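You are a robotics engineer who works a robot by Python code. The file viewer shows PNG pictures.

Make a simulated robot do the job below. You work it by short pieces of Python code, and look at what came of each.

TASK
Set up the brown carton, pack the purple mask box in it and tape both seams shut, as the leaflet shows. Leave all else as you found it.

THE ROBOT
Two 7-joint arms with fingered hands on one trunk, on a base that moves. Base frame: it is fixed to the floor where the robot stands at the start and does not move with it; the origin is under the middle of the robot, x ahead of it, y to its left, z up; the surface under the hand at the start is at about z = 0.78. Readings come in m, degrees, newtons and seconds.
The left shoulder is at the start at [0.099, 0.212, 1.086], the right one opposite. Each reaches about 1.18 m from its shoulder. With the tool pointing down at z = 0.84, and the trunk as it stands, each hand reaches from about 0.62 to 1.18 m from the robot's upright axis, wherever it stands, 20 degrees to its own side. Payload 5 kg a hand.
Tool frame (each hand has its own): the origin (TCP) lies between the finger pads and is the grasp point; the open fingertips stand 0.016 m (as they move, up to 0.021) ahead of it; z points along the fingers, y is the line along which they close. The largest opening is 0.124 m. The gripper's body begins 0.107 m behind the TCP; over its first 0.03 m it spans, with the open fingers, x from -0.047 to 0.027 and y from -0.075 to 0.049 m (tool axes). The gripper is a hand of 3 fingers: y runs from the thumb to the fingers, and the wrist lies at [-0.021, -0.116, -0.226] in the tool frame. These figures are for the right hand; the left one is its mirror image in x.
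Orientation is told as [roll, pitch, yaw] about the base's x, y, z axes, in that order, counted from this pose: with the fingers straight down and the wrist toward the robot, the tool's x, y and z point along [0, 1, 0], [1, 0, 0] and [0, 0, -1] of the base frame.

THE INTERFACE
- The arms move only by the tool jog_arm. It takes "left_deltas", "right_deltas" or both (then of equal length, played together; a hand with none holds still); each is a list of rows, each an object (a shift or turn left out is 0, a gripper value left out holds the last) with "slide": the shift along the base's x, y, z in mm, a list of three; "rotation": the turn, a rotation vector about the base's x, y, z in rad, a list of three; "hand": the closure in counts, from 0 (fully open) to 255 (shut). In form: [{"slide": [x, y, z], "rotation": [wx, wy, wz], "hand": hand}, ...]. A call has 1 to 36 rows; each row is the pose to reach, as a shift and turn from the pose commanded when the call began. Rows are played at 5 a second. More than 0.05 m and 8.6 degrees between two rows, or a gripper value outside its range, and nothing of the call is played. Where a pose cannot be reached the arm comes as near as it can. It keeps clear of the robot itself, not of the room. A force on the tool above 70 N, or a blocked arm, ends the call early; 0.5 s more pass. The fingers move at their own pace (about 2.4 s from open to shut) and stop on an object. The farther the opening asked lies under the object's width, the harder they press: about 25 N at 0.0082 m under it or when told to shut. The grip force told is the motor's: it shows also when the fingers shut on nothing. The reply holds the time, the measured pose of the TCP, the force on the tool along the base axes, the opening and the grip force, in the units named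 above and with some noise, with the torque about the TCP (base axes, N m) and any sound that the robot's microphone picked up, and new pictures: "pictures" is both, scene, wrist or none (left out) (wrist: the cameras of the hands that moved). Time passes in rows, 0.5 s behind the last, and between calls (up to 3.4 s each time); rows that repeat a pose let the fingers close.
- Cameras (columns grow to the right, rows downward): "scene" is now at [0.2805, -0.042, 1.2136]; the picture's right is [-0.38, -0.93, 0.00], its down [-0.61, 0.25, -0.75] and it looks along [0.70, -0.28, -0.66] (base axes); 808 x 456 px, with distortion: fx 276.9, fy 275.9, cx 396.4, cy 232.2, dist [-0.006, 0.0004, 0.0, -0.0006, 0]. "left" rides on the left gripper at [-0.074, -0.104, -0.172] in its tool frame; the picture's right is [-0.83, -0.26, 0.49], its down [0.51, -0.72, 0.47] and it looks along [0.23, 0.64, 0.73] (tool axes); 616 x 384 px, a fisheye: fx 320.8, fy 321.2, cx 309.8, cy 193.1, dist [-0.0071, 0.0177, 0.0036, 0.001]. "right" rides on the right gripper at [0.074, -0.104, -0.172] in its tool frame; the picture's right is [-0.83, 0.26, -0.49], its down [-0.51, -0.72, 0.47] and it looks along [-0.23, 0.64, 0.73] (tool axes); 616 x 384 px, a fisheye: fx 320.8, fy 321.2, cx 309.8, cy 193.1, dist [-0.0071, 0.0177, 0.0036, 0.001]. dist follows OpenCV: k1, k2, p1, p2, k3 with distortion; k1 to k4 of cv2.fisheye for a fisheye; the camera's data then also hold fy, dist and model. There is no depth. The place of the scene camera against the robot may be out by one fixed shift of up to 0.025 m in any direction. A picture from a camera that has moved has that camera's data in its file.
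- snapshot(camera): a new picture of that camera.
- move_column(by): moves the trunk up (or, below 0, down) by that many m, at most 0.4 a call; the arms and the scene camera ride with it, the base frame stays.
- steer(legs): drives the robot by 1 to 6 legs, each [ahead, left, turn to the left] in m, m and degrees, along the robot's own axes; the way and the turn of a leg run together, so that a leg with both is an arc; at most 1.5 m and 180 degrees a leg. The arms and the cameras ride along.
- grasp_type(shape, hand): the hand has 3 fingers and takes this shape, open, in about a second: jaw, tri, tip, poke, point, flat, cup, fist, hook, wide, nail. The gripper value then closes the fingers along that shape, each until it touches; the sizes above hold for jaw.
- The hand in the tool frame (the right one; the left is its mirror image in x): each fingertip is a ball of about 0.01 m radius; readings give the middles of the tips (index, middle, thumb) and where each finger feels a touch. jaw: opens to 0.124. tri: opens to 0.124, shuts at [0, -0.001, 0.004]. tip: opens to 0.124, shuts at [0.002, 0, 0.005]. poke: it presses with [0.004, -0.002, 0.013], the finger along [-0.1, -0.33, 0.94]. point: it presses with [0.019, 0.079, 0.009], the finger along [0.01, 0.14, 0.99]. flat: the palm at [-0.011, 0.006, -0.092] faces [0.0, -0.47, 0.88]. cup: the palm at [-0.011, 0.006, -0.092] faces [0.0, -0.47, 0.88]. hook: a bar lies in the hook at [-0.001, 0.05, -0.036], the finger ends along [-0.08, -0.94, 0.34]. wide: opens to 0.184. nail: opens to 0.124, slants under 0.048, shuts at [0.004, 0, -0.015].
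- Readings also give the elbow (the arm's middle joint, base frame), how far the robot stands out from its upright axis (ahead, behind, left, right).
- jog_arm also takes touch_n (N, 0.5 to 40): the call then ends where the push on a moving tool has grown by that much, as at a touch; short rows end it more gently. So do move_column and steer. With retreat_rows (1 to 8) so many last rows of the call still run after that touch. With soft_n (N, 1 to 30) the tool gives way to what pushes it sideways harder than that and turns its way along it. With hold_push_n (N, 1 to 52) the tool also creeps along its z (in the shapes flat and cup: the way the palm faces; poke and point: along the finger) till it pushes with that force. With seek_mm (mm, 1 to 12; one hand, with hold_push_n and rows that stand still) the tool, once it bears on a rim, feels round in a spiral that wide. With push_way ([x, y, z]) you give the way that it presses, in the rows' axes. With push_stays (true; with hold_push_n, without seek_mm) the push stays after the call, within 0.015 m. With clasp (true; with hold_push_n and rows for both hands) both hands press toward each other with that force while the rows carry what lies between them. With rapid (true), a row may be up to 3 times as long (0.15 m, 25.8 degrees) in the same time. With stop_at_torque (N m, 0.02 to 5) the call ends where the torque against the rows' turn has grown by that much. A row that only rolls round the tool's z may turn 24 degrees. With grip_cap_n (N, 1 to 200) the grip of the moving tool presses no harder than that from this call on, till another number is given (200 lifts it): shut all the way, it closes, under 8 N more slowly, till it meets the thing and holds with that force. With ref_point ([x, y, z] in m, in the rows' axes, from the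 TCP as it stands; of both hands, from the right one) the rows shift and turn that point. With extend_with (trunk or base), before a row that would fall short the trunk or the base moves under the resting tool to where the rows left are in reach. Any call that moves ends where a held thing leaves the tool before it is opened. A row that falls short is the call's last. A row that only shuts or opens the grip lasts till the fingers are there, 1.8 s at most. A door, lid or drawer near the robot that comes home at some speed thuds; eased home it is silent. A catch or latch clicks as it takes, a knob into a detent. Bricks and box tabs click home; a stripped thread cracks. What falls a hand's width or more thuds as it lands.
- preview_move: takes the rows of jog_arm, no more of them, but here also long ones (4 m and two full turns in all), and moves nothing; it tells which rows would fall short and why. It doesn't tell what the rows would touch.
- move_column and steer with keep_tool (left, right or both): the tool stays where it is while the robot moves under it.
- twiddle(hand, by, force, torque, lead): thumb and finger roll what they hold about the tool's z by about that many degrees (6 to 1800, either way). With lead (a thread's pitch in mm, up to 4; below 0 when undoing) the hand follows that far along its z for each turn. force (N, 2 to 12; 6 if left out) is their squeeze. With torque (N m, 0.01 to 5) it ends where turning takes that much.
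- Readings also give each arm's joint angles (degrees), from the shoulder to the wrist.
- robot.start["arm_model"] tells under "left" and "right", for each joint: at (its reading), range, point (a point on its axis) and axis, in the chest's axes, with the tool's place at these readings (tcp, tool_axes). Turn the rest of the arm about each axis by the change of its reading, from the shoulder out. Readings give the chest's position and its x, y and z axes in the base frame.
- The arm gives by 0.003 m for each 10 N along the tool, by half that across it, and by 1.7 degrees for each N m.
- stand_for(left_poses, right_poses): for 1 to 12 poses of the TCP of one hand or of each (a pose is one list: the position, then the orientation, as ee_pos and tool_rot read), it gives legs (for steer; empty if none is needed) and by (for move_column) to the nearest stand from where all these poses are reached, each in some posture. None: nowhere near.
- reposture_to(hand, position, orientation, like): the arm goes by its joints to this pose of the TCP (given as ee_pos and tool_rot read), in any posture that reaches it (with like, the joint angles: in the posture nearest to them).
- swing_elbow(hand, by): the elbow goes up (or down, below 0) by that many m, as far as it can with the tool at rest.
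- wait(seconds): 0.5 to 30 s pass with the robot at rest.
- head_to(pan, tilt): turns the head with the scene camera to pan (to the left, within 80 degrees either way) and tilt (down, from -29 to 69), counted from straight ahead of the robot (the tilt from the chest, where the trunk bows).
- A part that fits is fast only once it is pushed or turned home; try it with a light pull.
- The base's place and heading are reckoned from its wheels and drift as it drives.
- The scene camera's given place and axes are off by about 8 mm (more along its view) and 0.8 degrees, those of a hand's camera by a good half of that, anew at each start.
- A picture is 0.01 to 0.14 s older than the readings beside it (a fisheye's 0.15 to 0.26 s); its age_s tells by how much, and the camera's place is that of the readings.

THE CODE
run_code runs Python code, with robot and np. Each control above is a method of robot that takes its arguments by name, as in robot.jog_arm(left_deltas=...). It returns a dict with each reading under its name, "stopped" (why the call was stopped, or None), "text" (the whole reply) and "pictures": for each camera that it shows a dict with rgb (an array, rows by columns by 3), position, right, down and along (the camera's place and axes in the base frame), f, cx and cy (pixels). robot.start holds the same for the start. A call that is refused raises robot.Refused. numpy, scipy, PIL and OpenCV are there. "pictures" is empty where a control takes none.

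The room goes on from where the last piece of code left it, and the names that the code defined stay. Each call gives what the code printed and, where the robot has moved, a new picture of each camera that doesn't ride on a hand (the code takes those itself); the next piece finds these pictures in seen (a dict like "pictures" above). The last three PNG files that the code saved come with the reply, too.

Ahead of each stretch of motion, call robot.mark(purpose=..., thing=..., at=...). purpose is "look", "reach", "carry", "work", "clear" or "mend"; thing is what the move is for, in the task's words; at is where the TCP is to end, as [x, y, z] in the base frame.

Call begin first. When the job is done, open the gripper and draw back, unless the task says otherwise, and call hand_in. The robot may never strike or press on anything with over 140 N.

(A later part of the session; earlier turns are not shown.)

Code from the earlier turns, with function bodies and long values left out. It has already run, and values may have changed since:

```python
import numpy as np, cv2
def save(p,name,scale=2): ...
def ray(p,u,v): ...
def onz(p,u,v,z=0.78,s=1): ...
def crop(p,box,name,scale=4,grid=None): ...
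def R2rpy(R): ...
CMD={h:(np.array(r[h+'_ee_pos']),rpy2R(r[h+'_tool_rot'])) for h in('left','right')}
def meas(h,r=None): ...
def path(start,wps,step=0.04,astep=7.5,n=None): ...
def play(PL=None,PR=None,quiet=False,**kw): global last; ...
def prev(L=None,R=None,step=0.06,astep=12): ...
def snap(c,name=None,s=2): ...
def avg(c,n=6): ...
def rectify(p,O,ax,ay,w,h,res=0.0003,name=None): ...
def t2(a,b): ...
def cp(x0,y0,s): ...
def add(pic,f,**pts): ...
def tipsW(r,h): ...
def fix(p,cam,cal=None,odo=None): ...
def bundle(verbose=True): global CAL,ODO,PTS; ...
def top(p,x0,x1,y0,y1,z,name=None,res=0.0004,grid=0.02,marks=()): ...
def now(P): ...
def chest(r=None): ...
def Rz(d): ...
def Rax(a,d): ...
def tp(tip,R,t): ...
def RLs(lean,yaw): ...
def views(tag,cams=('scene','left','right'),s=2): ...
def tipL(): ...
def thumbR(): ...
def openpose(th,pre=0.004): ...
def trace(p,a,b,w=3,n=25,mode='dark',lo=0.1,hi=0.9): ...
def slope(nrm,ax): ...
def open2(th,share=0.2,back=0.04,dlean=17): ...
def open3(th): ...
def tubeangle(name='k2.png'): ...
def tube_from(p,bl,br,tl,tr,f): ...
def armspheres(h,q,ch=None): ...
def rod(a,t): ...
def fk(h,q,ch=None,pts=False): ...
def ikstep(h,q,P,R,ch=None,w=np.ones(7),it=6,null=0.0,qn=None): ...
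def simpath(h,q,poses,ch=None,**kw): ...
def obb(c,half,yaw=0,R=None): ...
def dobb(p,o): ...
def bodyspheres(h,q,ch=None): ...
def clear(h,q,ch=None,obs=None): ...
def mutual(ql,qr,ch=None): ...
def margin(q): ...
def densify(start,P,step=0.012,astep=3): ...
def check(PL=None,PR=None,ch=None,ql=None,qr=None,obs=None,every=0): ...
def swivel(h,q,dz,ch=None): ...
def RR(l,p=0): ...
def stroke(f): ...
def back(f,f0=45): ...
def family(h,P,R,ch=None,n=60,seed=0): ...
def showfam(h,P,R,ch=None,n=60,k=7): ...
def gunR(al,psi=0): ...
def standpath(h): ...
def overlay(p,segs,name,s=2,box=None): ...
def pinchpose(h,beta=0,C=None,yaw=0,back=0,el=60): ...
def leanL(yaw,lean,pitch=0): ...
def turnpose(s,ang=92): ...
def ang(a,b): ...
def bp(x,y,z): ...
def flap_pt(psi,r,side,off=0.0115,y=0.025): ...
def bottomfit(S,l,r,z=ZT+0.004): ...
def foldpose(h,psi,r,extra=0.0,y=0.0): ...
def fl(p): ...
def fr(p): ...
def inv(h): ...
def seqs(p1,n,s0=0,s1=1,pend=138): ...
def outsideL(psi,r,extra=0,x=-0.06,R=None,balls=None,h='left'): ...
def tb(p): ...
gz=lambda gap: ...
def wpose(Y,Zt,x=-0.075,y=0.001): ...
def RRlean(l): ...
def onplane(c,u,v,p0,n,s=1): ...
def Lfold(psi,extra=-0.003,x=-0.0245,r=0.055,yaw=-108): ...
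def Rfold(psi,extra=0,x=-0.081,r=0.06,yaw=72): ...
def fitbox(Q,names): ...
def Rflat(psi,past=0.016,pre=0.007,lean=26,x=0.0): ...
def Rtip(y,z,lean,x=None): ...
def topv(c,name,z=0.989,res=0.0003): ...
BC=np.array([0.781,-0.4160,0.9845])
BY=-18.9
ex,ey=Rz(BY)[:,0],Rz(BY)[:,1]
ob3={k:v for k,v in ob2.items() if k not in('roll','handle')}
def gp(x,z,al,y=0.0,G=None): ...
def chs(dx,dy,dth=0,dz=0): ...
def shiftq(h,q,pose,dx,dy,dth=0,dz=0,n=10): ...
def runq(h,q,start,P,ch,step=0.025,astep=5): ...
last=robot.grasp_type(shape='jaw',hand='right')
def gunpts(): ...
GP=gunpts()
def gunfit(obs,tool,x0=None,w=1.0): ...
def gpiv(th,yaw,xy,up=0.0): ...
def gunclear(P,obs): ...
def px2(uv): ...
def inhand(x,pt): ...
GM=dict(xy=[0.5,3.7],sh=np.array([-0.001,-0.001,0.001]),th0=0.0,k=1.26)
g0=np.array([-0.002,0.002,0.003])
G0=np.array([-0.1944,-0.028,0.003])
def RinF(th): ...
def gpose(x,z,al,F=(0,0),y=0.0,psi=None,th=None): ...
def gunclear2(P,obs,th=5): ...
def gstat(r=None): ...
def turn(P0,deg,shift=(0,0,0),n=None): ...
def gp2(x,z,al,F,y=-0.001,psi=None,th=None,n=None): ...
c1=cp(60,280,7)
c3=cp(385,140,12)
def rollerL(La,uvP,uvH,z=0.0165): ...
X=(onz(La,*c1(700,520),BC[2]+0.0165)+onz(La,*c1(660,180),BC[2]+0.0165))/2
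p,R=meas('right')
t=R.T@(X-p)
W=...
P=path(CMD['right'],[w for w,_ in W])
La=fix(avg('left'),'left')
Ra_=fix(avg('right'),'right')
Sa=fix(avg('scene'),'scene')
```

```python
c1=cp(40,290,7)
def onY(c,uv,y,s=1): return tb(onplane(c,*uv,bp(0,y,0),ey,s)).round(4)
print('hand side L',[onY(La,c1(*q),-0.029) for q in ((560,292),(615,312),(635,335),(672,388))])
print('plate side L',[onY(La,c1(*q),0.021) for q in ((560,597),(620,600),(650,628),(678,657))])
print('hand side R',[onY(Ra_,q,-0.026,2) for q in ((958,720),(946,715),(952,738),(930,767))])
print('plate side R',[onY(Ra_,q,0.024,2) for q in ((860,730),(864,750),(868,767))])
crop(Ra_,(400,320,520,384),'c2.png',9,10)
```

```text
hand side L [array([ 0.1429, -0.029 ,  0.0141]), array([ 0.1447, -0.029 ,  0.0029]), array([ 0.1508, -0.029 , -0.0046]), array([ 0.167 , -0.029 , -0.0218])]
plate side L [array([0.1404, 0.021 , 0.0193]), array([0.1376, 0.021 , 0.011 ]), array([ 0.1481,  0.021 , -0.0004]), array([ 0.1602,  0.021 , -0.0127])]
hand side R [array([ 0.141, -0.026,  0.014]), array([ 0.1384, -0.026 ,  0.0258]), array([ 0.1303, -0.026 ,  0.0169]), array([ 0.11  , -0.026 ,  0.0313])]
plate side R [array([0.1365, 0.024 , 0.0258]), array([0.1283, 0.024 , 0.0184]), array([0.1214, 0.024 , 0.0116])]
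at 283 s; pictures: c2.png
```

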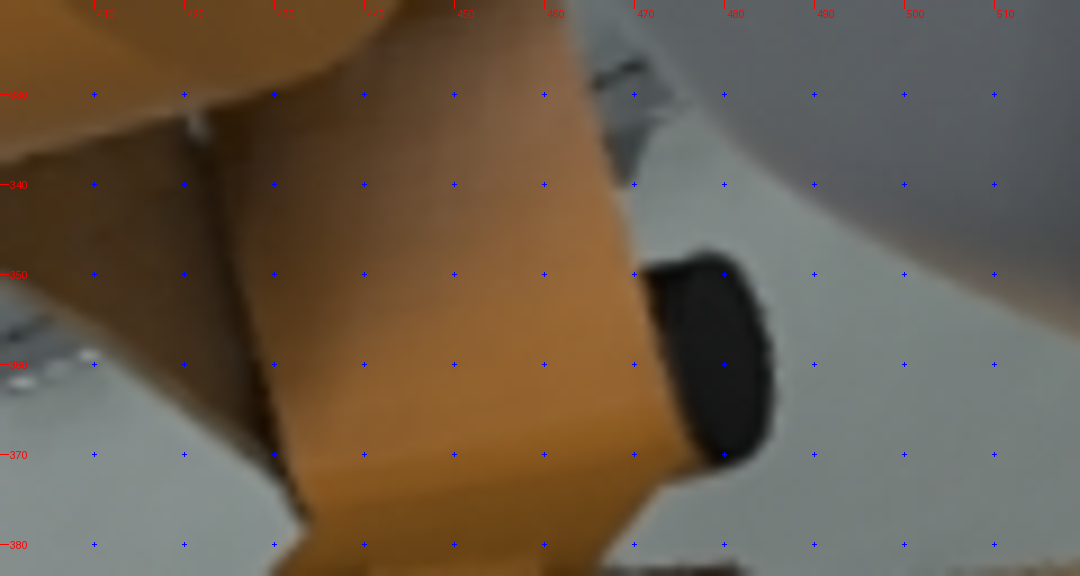

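```python
c2=cp(400,320,9)
def plane2(c,a,b):
    n=np.cross(ray(c,*a),ray(c,*b)); n/=np.linalg.norm(n); return n,n@np.array(c['position'])
def line2(p1,p2):
    d=np.cross(p1[0],p2[0]); d/=np.linalg.norm(d); X=np.linalg.solve(np.array([p1[0],p2[0],d]),[p1[1],p2[1],d@bp(0.13,0,0)]); X,d=tb(X),Rz(BY).T@d
    return [ (X+d*(x-X[0])/d[0]).round(4) for x in (0.135,0.128,0.121)]
print('hand',line2(plane2(La,c1(635,340),c1(672,388)),plane2(Ra_,c2(665,485),c2(595,572))))
print('plate',line2(plane2(La,c1(622,602),c1(678,657)),plane2(Ra_,c2(310,528),c2(270,572))))
x,res=gunfit([(Ra_,'rear',380,346),(Ra_,'roller',*px2(c2(715,358))),(La,'rollerP',*px2(c1(590,625)))],meas('right'),w=0.7); print(np.degrees(x[:3]).round(1),x[3:].round(4),res, tb(meas('right')[0]+meas('right')[1]@inhand(x,G0)).round(4))
```

```text
hand [array([ 0.135 , -0.0228,  0.0082]), array([ 0.128 , -0.0425,  0.0344]), array([ 0.121 , -0.0622,  0.0605])]
plate [array([0.135 , 0.032 , 0.0007]), array([ 0.128 ,  0.0406, -0.0021]), array([ 0.121 ,  0.0492, -0.0049])]
[-2.9  3.9 -1.6] [-0.0019 -0.0014  0.0016] [-1.1 -1.3  2.6  0.5  0.   2.2 -1.3 -1.   1.2 -0.1  0.1 -0.1] [ 0.1425 -0.0002  0.0128]
at 283 s; pictures: none, as the robot has not moved
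```

```python
GM.update(xy=[-1.5,4.0],sh=np.array([-0.0015,-0.0014,0.0016]),th0=-1.0)
w0=gp2(0.1425,0.0128,77.0,(0,0),y=0,psi=-19,th=-1.6)[0]; print(tb(w0[0]).round(4),R2rpy(w0[1]).round(1),tb(CMD['right'][0]).round(4),R2rpy(CMD['right'][1]).round(1))
W=[gp2(0.135,0.022,76,(0,0),y=-0.002,psi=-19,th=-1,n=2),gp2(0.102,0.020,73,(0,0),y=-0.002,psi=-19,th=-1,n=3),gp2(0.100,0.0145,73,(0,0),y=-0.002,psi=-19,th=-1,n=3)]
P=path(CMD['right'],[w for w,_ in W])
r=play(None,P+[P[-1]]*3,touch_n=8,quiet=True); gstat()
for k in range(6):
    if 'heard' in r['text'] or r['stopped'] or r['right_mean force'][2]+3.9>8: break
    P=path(CMD['right'],[turn(CMD['right'],0,(-0.002,0,-0.001),1)])
    r=play(None,P+[P[-1]]*3,quiet=True); gstat()
V=views('r33',('left','right'))
```

```text
[ 0.1272 -0.0043  0.2107] [ 85.7 -11.3 -17.6] [ 0.1274 -0.007   0.211 ] [ 85.6 -11.4 -18.4]
roller(unbent) [0.0997 0.0011 0.0181] F on gun [-0.62  0.26  7.07] T [-0.03 -0.   -0.01] left F [ 1.8  1.  17.9] tips [[0.0094, 0.0185, 0.0044], [-0.0163, 0.0193, 0.0047], [0.0002, -0.0187, 0.0031]] ['heard: rip']
at 287 s; pictures: scene, l_r33.png, r_r33.png
```

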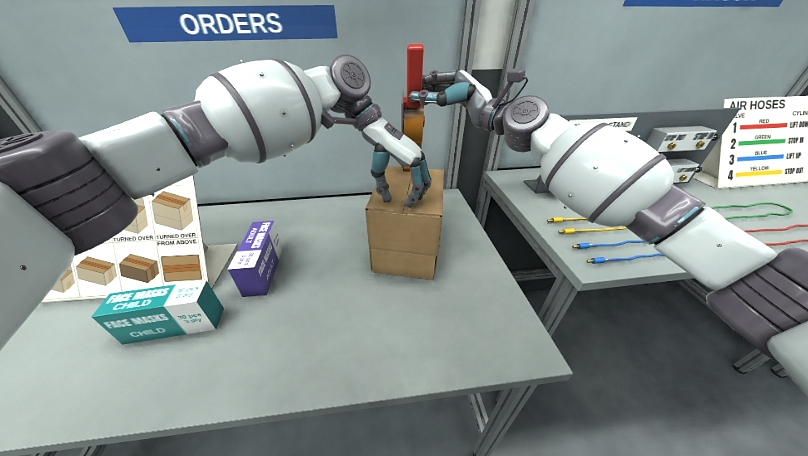

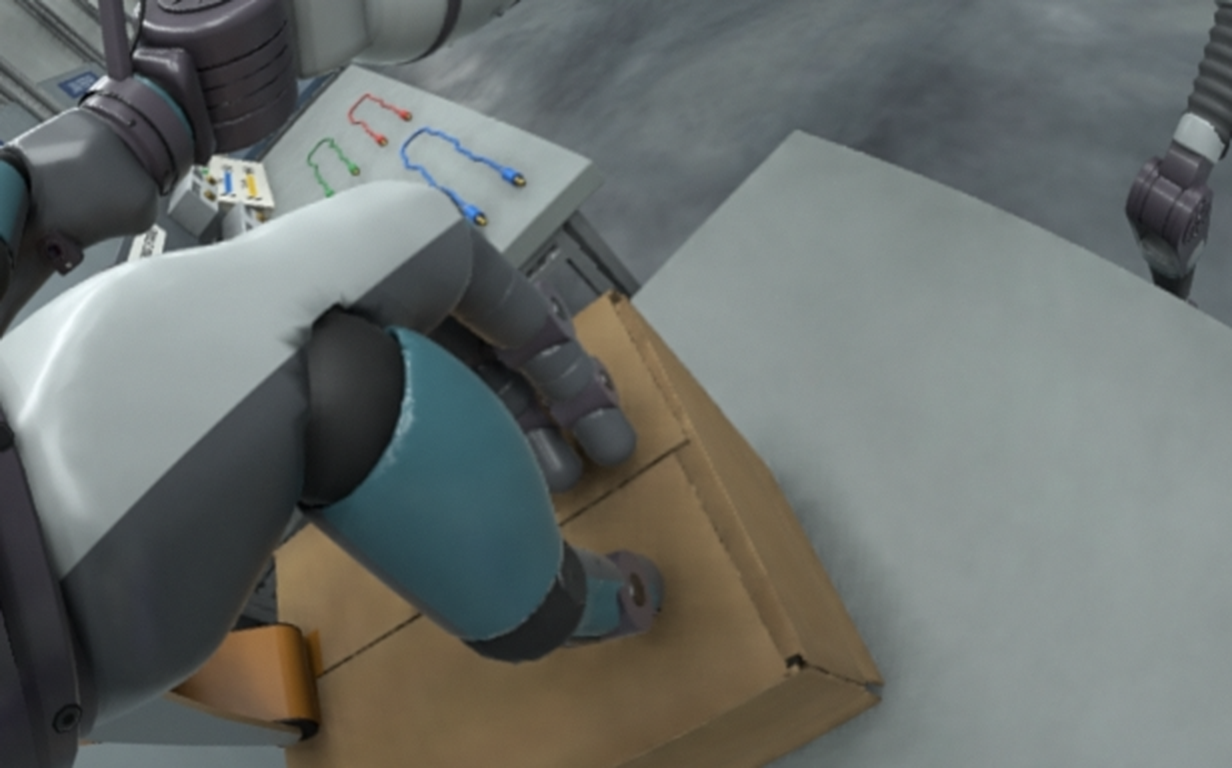

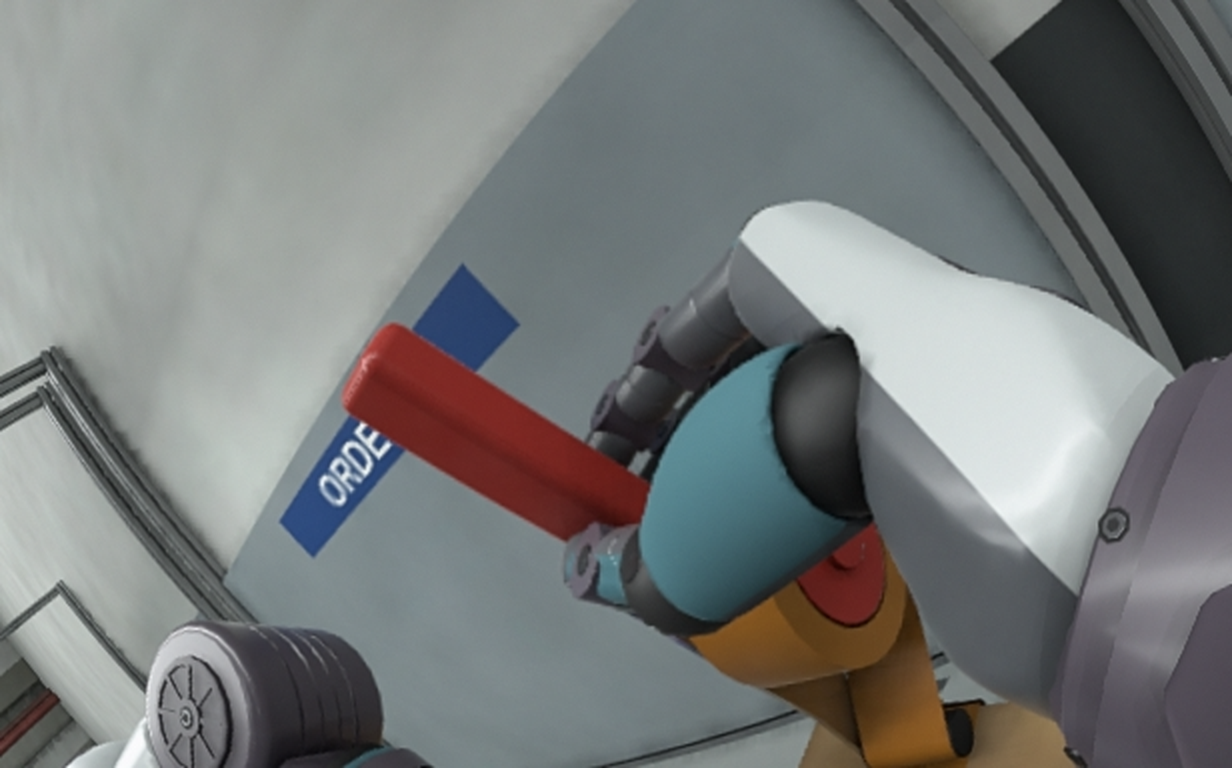

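```python
P=path(CMD['right'],[turn(CMD['right'],0,(0,0,0.0018),1)])
r=play(None,P+[P[-1]]*3,quiet=True); gstat()
P=path(CMD['right'],[turn(CMD['right'],0,(-0.03,0,0),6)])
r=play(None,P+[P[-1]]*4,quiet=True); gstat()
V=views('r34',('left','right'))
```

```text
roller(unbent) [0.0999 0.0001 0.0182] F on gun [ 0.02 -0.08  5.1 ] T [-0.05  0.05 -0.04] left F [ 1.3  0.8 18.5] tips [[0.0094, 0.0185, 0.0044], [-0.0163, 0.0193, 0.0047], [0.0002, -0.0187, 0.0031]] []
roller(unbent) [ 0.0701 -0.0016  0.0185] F on gun [ 0.24 -0.18  3.9 ] T [-0.05 -0.07 -0.04] left F [ 0.9  0.9 18.6] tips [[0.0082, 0.0166, 0.0037], [-0.0163, 0.0193, 0.0047], [-0.0005, -0.0176, 0.0046]] ['heard: rip']
at 290 s; pictures: scene, l_r34.png, r_r34.png
```

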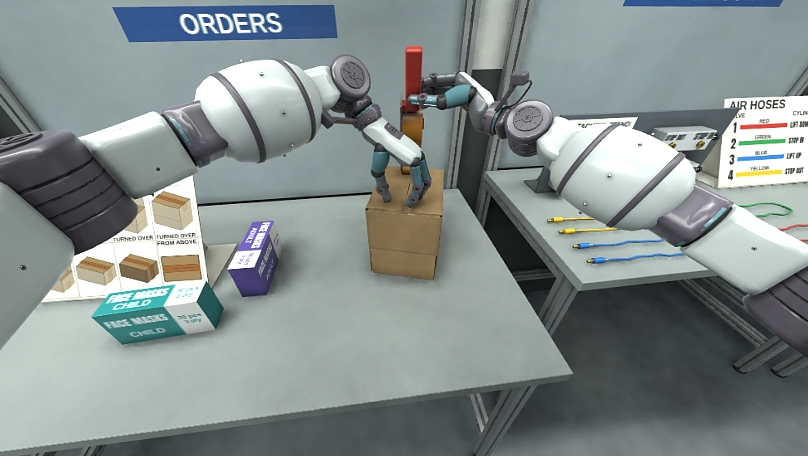

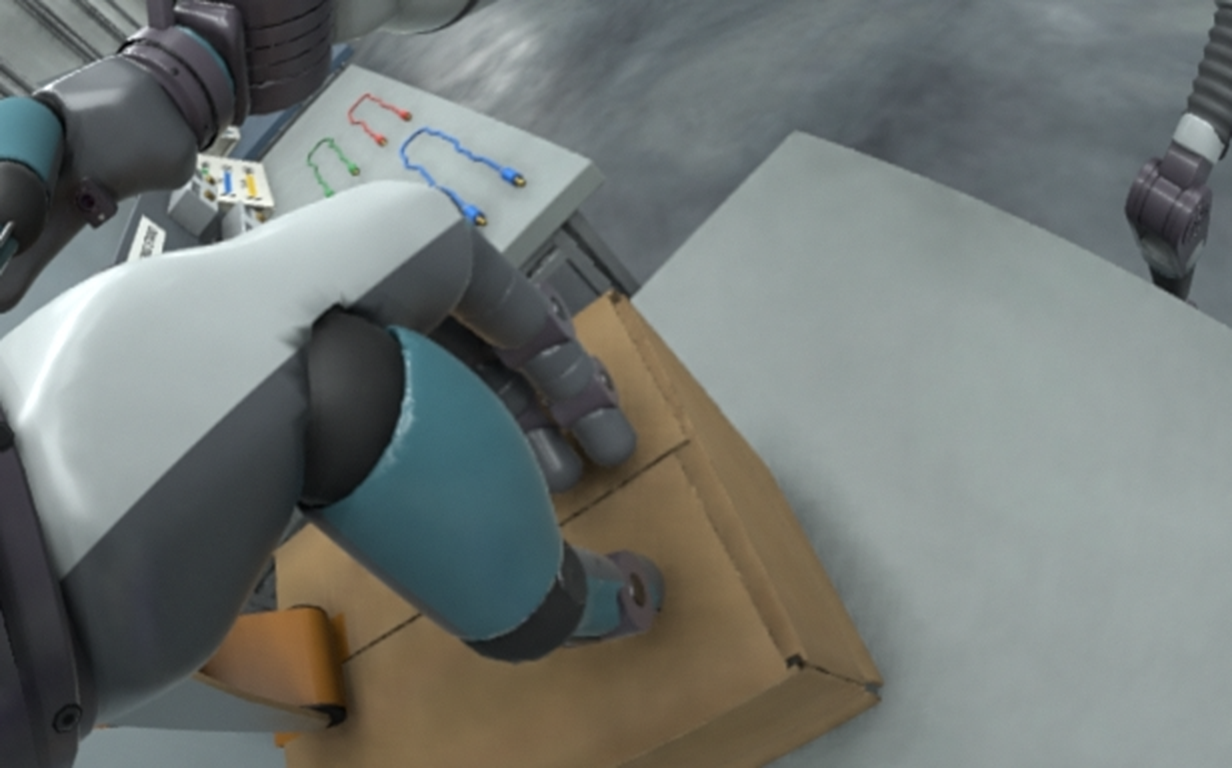

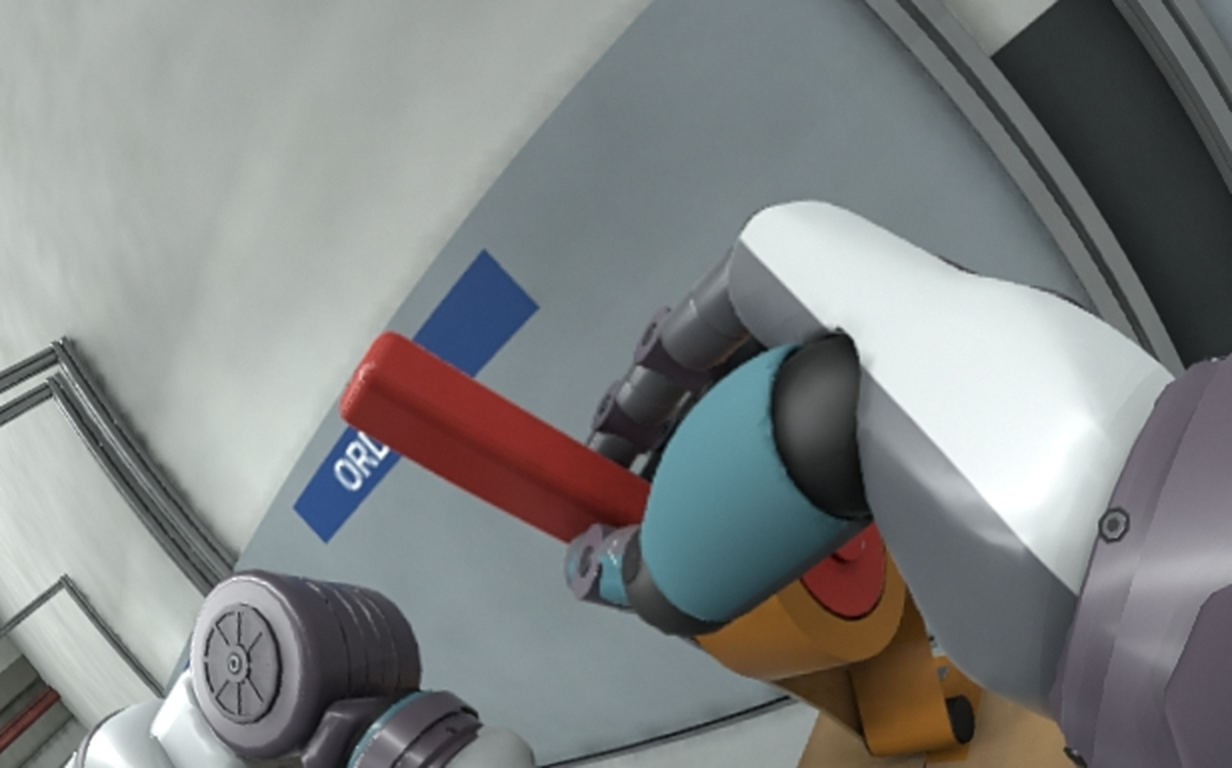

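```python
P=path(CMD['right'],[turn(CMD['right'],0,(0,0,0.0013),1)])
r=play(None,P+[P[-1]]*4,quiet=True); gstat()
P=path(CMD['right'],[turn(CMD['right'],0,(-0.026,0,0),6)])
r=play(None,P+[P[-1]]*4,quiet=True); gstat()
La=fix(avg('left'),'left'); Ra_=fix(avg('right'),'right')
crop(La,(90,260,250,384),'c1.png',7,10); crop(Ra_,(380,290,540,384),'c2.png',7,10)
```

```text
roller(unbent) [ 0.0708 -0.0006  0.0182] F on gun [ 0.47 -0.17  2.37] T [-0.01  0.07  0.  ] left F [ 0.3  0.5 18.7] tips [[0.008, 0.017, 0.0045], [-0.0159, 0.0182, 0.0039], [0.0007, -0.018, 0.0042]] []
roller(unbent) [ 0.0455 -0.002   0.0179] F on gun [ 0.25 -0.2   5.02] T [-0.02 -0.03  0.  ] left F [ 0.8  0.7 18.7] tips [[0.008, 0.017, 0.0045], [-0.0159, 0.0186, 0.0047], [0.0007, -0.018, 0.0042]] ['heard: rip, rip']
at 294 s; pictures: scene, c1.png, c2.png
```

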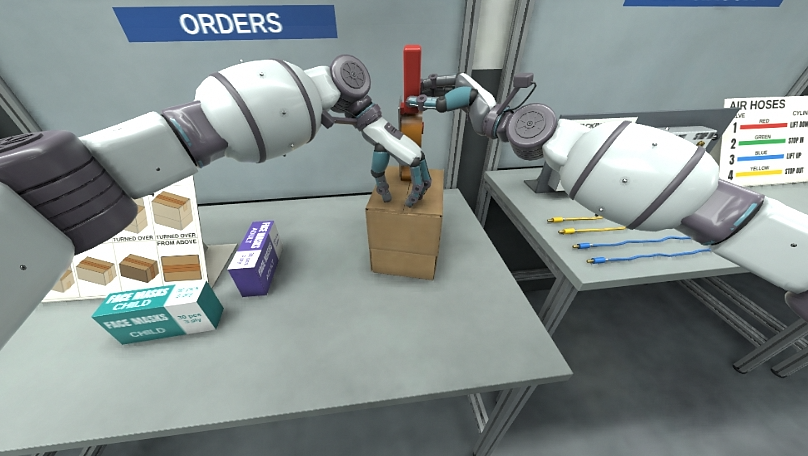

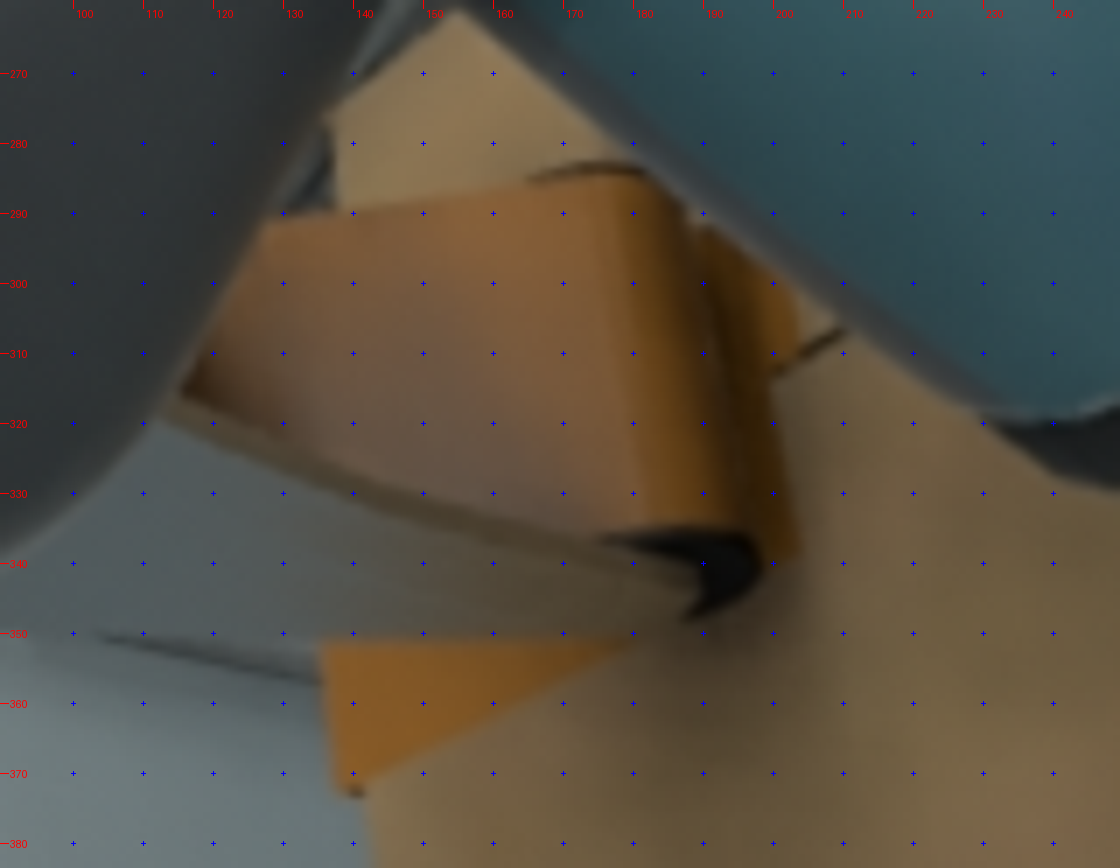

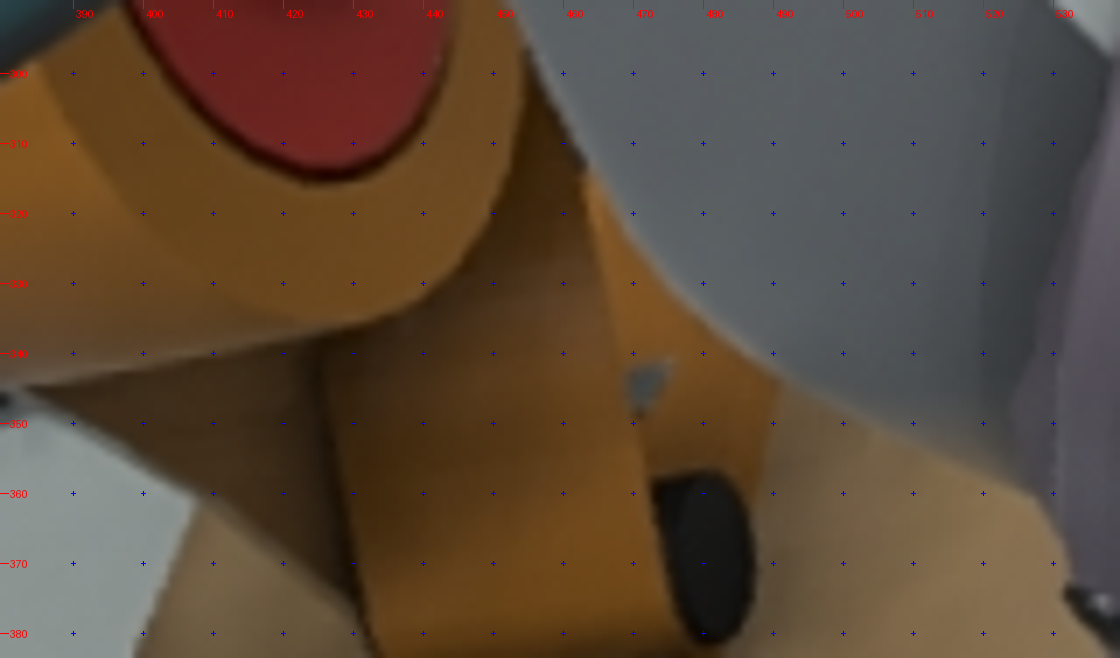

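```python
tW=np.array([[-0.009,0.06,0.004],[0.015,0.06,0.004],[0,-0.06,0.003]])
RH=leanL(BY,30,-3); print((tW@RH.T)@Rz(BY))
RH=leanL(BY,30,-4); B_=tW@RH.T; print(B_@Rz(BY))
pH=bp(0.025,0.076,0.0145)-B_[1]; print(tb(pH))
pL,RL1=CMD['left']; pm=meas('left')[0]; print(tb(pL),tb(pm))
off=pL-pm-np.array([0,0,-0.009])
WL=[(pm+[0,0,0.018],RL1),(bp(-0.085,0.075,0.05),Rz(15)@RL1),(bp(-0.06,0.115,0.055),leanL(BY-35,18),116),(pH+[0,0,0.03]+ey*0.015,RH,116),(pH+[0,0,0.004],RH,116)]
PL=path(CMD['left'],WL,0.035,7); o=check(PL,None,obs=ob3,every=3)
GM.update(sh=np.array([-0.004,-0.0014,0.0016]))
def gp3(x,z,al,th,y=-0.002,psi=None,n=None): return gpose(x,z,al,(0,0),y,psi,th)[:3]+(n,)
w=gp3(0.0455,0.0165,72,-1.5); print(tb(w[0]).round(4),R2rpy(w[1]).round(1),'now',tb(CMD['right'][0]).round(4),R2rpy(CMD['right'][1]).round(1))
P2=path(CMD['right'],[gp3(-0.10,0.0165,70,-2),gp3(-0.118,0.0165,55,-2),gp3(-0.133,0.0,35,-2),gp3(-0.133,-0.055,25,-2),gp3(-0.133,-0.055,60,-2)])
o2=check(None,P2,ql=o['left'][-1],obs=ob3,every=2)
Ri=RinF(-2); X=g0+GM['sh']+(GP-g0)@Ri.T
SL=bodyspheres('left',o['left'][-1]); print(min((round(np.linalg.norm(p[0]+X@p[1].T-c,axis=1).min()-rr,3),n) for p in P2 for n,(c,rr) in SL.items()))
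```

```text
[[ 0.0601 -0.0082  0.0038]
 [ 0.0601  0.0126 -0.0082]
 [-0.0598 -0.0031 -0.0053]]
[[ 0.0601 -0.0077  0.0047]
 [ 0.0601  0.0131 -0.0073]
 [-0.0596 -0.0036 -0.0062]]
[-0.0351  0.0629  0.0218]
[-0.0852  0.0134  0.0104] [-0.0846  0.0142  0.019 ]
left n 18 err 0.0000@1 clear 0.085 palm2-carton@17 margin (36, 6) @ 0 qend [ 128.   42. -100.   94.   79.  -37.   63.] elbow [0.44 0.19 1.23]
    0 [121.  26. -82.  70. 119. -79. -61.] 0.106 palm2-carton
    3 [122.  33. -83.  76. 116. -73. -49.] 0.119 palm2-carton
    6 [122.  36. -84.  77. 115. -66. -30.] 0.121 palm2-carton
    9 [124.  39. -87.  78. 113. -60. -10.] 0.122 palm2-carton
    12 [125.  42. -91.  84. 106. -50.  13.] 0.123 palm2-carton
    15 [128.  43. -97.  91.  90. -40.  46.] 0.117 palm2-carton
mutual 0.102 palm2 palm1
[ 0.0123 -0.0062  0.2147] [ 85.5 -16.4 -17.4] now [ 0.0149 -0.0063  0.2139] [ 85.6 -15.9 -17.5]
right n 17 err 0.0000@3 clear 0.107 wr1-table@11 margin (16, 4) @ 8 qend [ 118.   58. -104.  123.  117.   32.   27.] elbow [ 0.15 -0.88  1.16]
    0 [114.  49. -83.  98. 118.   5.  42.] 0.169 flange-carton
    2 [125.  54. -99. 111. 130.  17.  33.] 0.173 flange-carton
    4 [ 125.   57. -102.  121.  128.   26.   26.] 0.180 palm1-carton
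    6 [ 119.   59. -102.  126.  112.   34.   22.] 0.179 palm1-carton
    8 [ 114.   59. -104.  128.   96.   42.   18.] 0.182 palm1-carton
    10 [ 109.   57. -107.  125.   85.   48.   17.] 0.137 wr1-table
    12 [ 109.   57. -107.  123.   86.   48.   20.] 0.127 wr1-table
    14 [ 112.   57. -105.  124.  100.   40.   24.] 0.129 palm2-carton
    16 [ 118.   58. -104.  123.  117.   32.   27.] 0.128 palm2-carton
mutual 0.142 cam palm2
(np.float64(0.036), 'cam')
at 294 s; pictures: none, as the robot has not moved
```

```python
robot.mark(purpose="work",thing="brown carton (hold it for the tape)",at=[float(x) for x in pH])
r=play(PL,None); print([tb(t).round(4) for t in tipsW(last,'left')])
P=path(CMD['left'],[(pH+[0,0,-0.009],RH,116,4)])
r=play(P+[P[-1]]*3,None,touch_n=16); print([tb(t).round(4) for t in tipsW(last,'left')]); gstat()
V=views('r35')
```

```text
t 297.7 stopped: None
  left [0.7693, -0.3431, 1.0102] [-30.1, -3.7, -16.7] F [1.2, 0.2, 1.2] T [-0.08, -0.05, -0.03] gap 0.1027 gf 0.0 q [128.7, 42.2, -100.8, 94.3, 78.5, -36.4, 63.4] el [0.4453, 0.1901, 1.2295]
  > left_touch: [-, [0.0211, 0.0605, 0.0172], -]
  > right_touch: [[0.0078, 0.0114, 0.0047], [-0.0157, 0.0109, 0.0041], [0.0008, -0.0103, 0.0033]]
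  > left joints allow a turn about the tool's z of: [180.0, -160.0]
[array([0.0253, 0.0572, 0.0303]), array([0.0262, 0.0778, 0.017 ]), array([-0.0953,  0.061 ,  0.0184])]
t 299.2 stopped: stopped in row 5 (left hand): the force on the tool changed by as much as was asked; the commanded pose now lies on the row's line, as far along as the tool got
  left [0.769, -0.3433, 1.0089] [-30.1, -3.9, -17.2] F [-0.2, 0.6, 2.5] T [0.01, 0.02, 0.01] gap 0.0923 gf 9.7 q [128.4, 42.1, -100.7, 93.9, 79.1, -36.2, 62.2] el [0.4453, 0.187, 1.228]
  > left_touch: [-, [0.0213, 0.0578, 0.0164], [0.0069, -0.0554, 0.0153]]
  > right_touch: [[0.0081, 0.0114, 0.0037], [-0.016, 0.0111, 0.0043], [0.0, -0.0113, 0.0043]]
  > left joints allow a turn about the tool's z of: [180.0, -160.0]
  > stopped in row 5 (left hand): the force on the tool changed by as much as was asked; the commanded pose now lies on the row's line, as far along as the tool got
[array([0.0175, 0.0578, 0.0268]), array([0.0213, 0.0763, 0.0166]), array([-0.0841,  0.0599,  0.0168])]
roller(unbent) [ 0.046  -0.001   0.0168] F on gun [ 0.35 -0.41  5.8 ] T [-0.03  0.01 -0.01] left F [-0.4  0.5  2.5] tips [[0.008, 0.017, 0.0045], [-0.0159, 0.0186, 0.0047], [0.0007, -0.018, 0.0042]] []
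at 299 s; pictures: scene, s_r35.png, l_r35.png, r_r35.png
```

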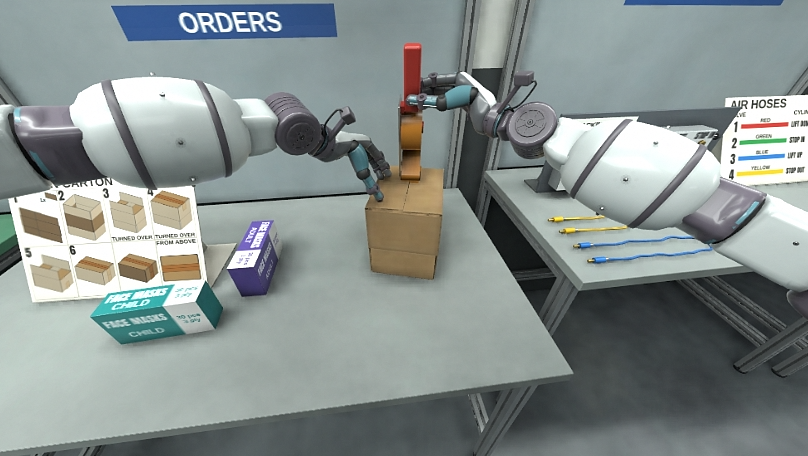

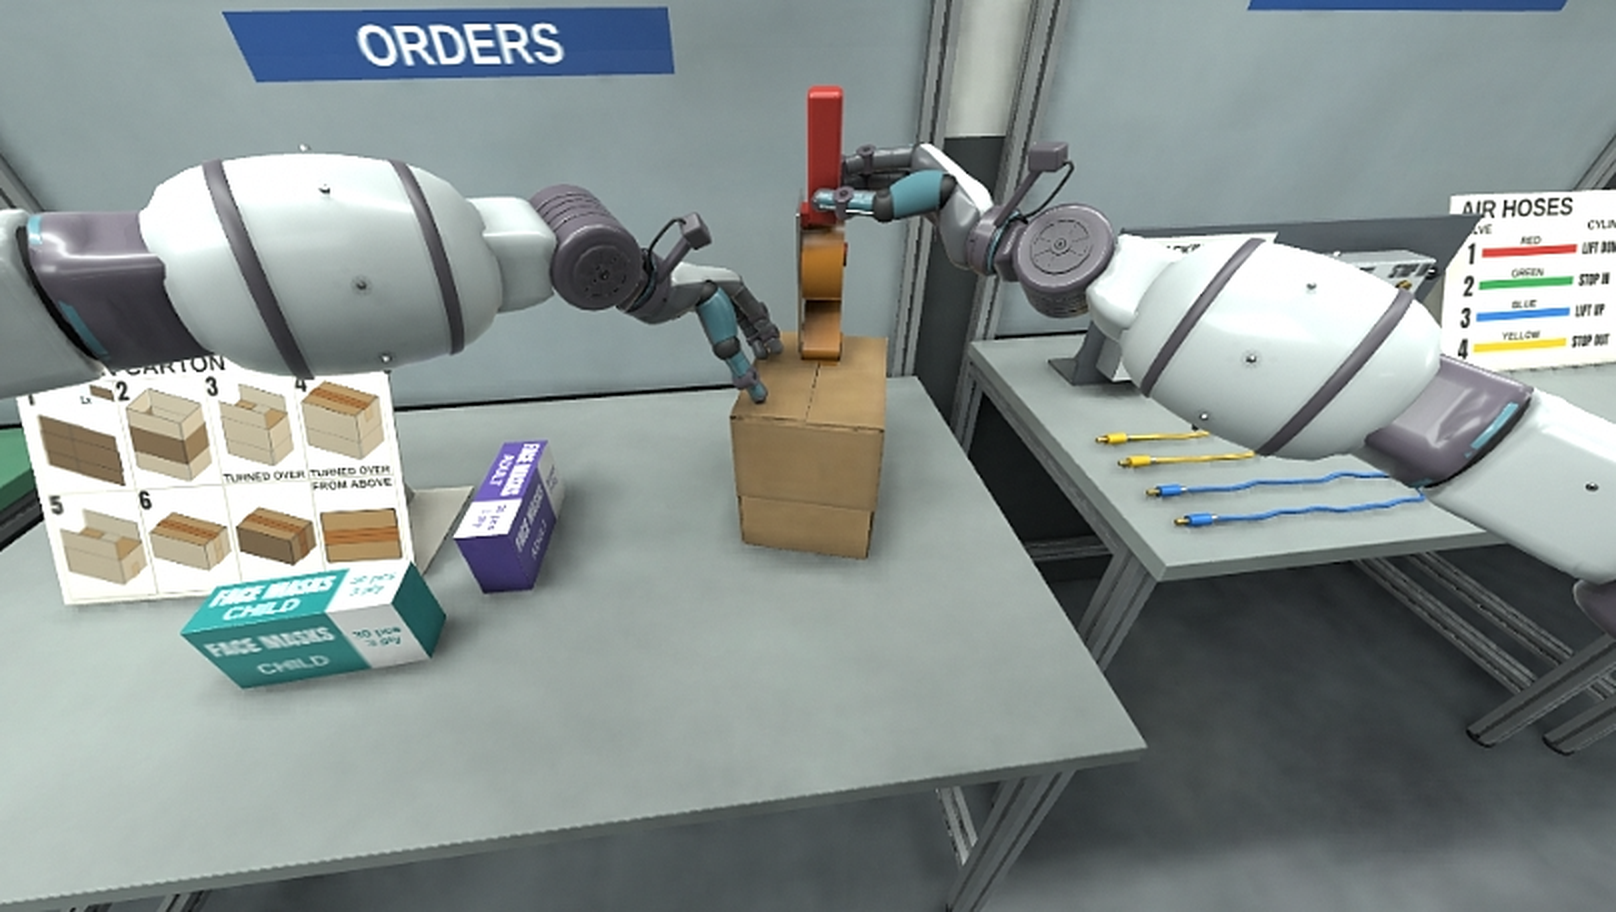

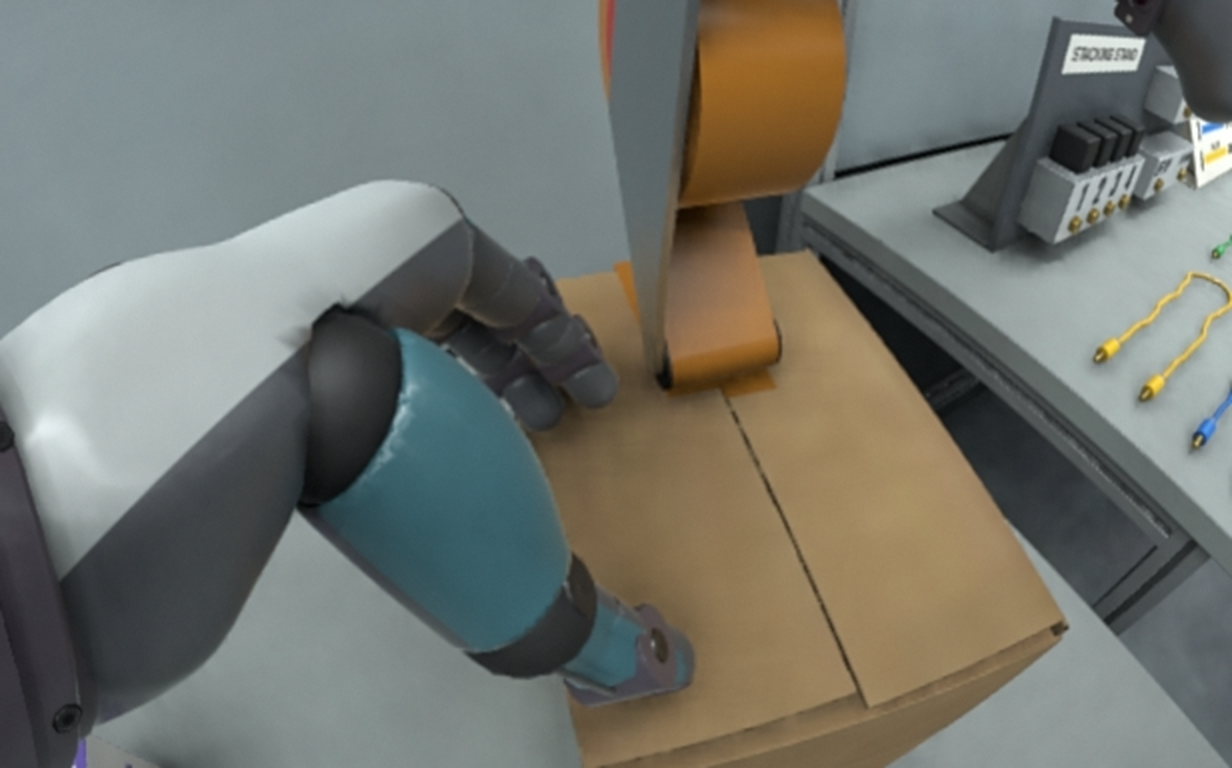

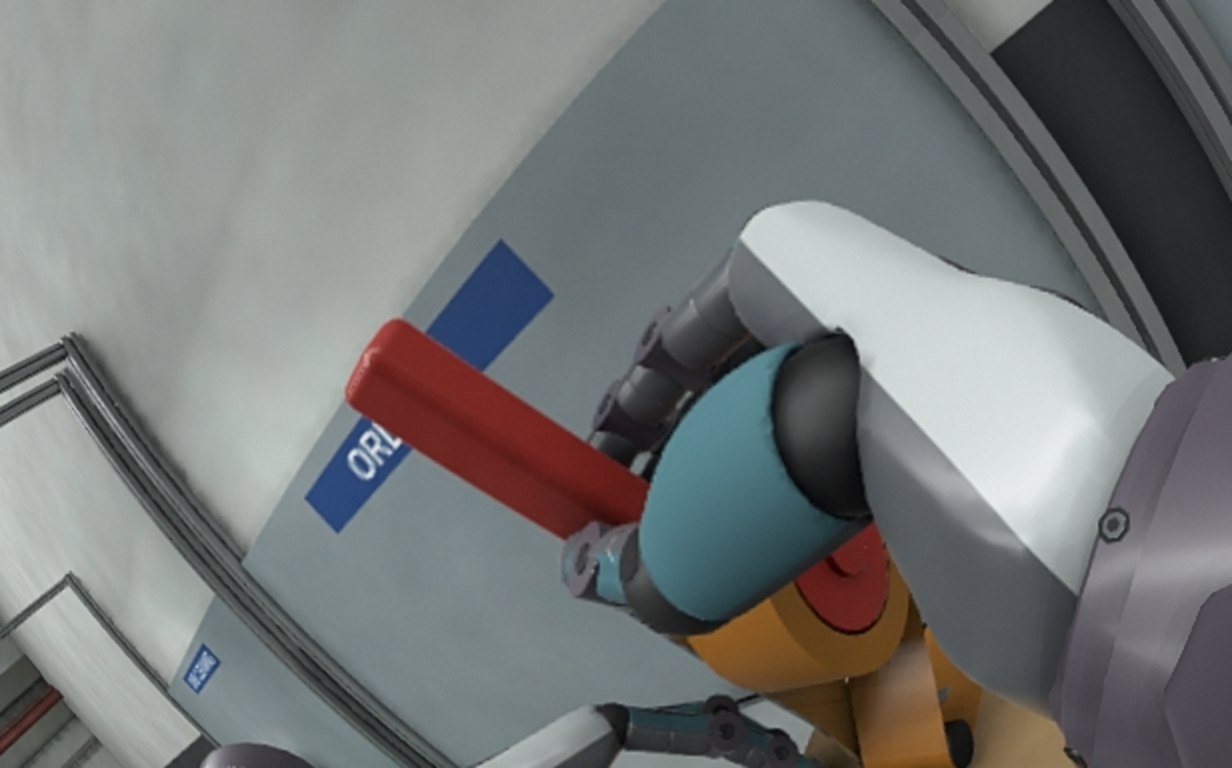

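```python
robot.mark(purpose="work",thing="tape on the bottom seam",at=[float(x) for x in gp3(-0.09,0.0165,75,-1.5)[0]])
P=path(CMD['right'],[turn(CMD['right'],0,(-0.065,0.0005,-0.0007),7)])
r=play(None,P+[P[-1]]*2,quiet=True); gstat()
dz=float(np.clip((r['right_mean force'][2]+3.9-7)/2000,-0.002,0.002))
P=path(CMD['right'],[turn(CMD['right'],0,(-0.068,0.0005,dz),7)])
r=play(None,P+[P[-1]]*2); gstat()
V=views('r36')
```

```text
roller(unbent) [-0.0196  0.0004  0.0155] F on gun [0.1  0.05 4.5 ] T [-0.   -0.02 -0.03] left F [0.3 0.3 2.9] tips [[0.008, 0.017, 0.0045], [-0.0153, 0.0186, 0.0039], [-0.0011, -0.0182, 0.0033]] ['heard: rip']
t 303.1 stopped: None
  right [0.6678, -0.3817, 1.1963] [85.5, -17.0, -17.2] F [-0.1, 0.5, 2.4] T [-0.04, -0.23, -0.03] gap 0.018 gf 24.9 q [127.0, 54.6, -100.9, 113.8, 133.7, 18.3, 31.1] el [0.1765, -0.8702, 1.2127]
  > left_mean force: [0.4, -0.3, 3.32]
  > left_touch: [-, [0.0209, 0.0603, 0.0166], [0.0073, -0.0654, 0.0145]]
  > right_mean force: [0.44, -0.06, 1.74]
  > right_touch: [[0.0067, 0.0116, 0.0037], [-0.0162, 0.013, 0.0041], [-0.001, -0.0102, 0.0039]]
  > right joints allow a turn about the tool's z of: [170.0, -360.0]
  > heard: rip
roller(unbent) [-0.0848 -0.      0.0137] F on gun [0.44 0.09 5.64] T [ 0.04 -0.23 -0.03] left F [ 0.5 -0.2  3.3] tips [[0.008, 0.017, 0.0045], [-0.016, 0.0206, 0.0063], [-0.0024, -0.0177, 0.0034]] ['heard: rip']
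at 303 s; pictures: scene, s_r36.png, l_r36.png, r_r36.png
```

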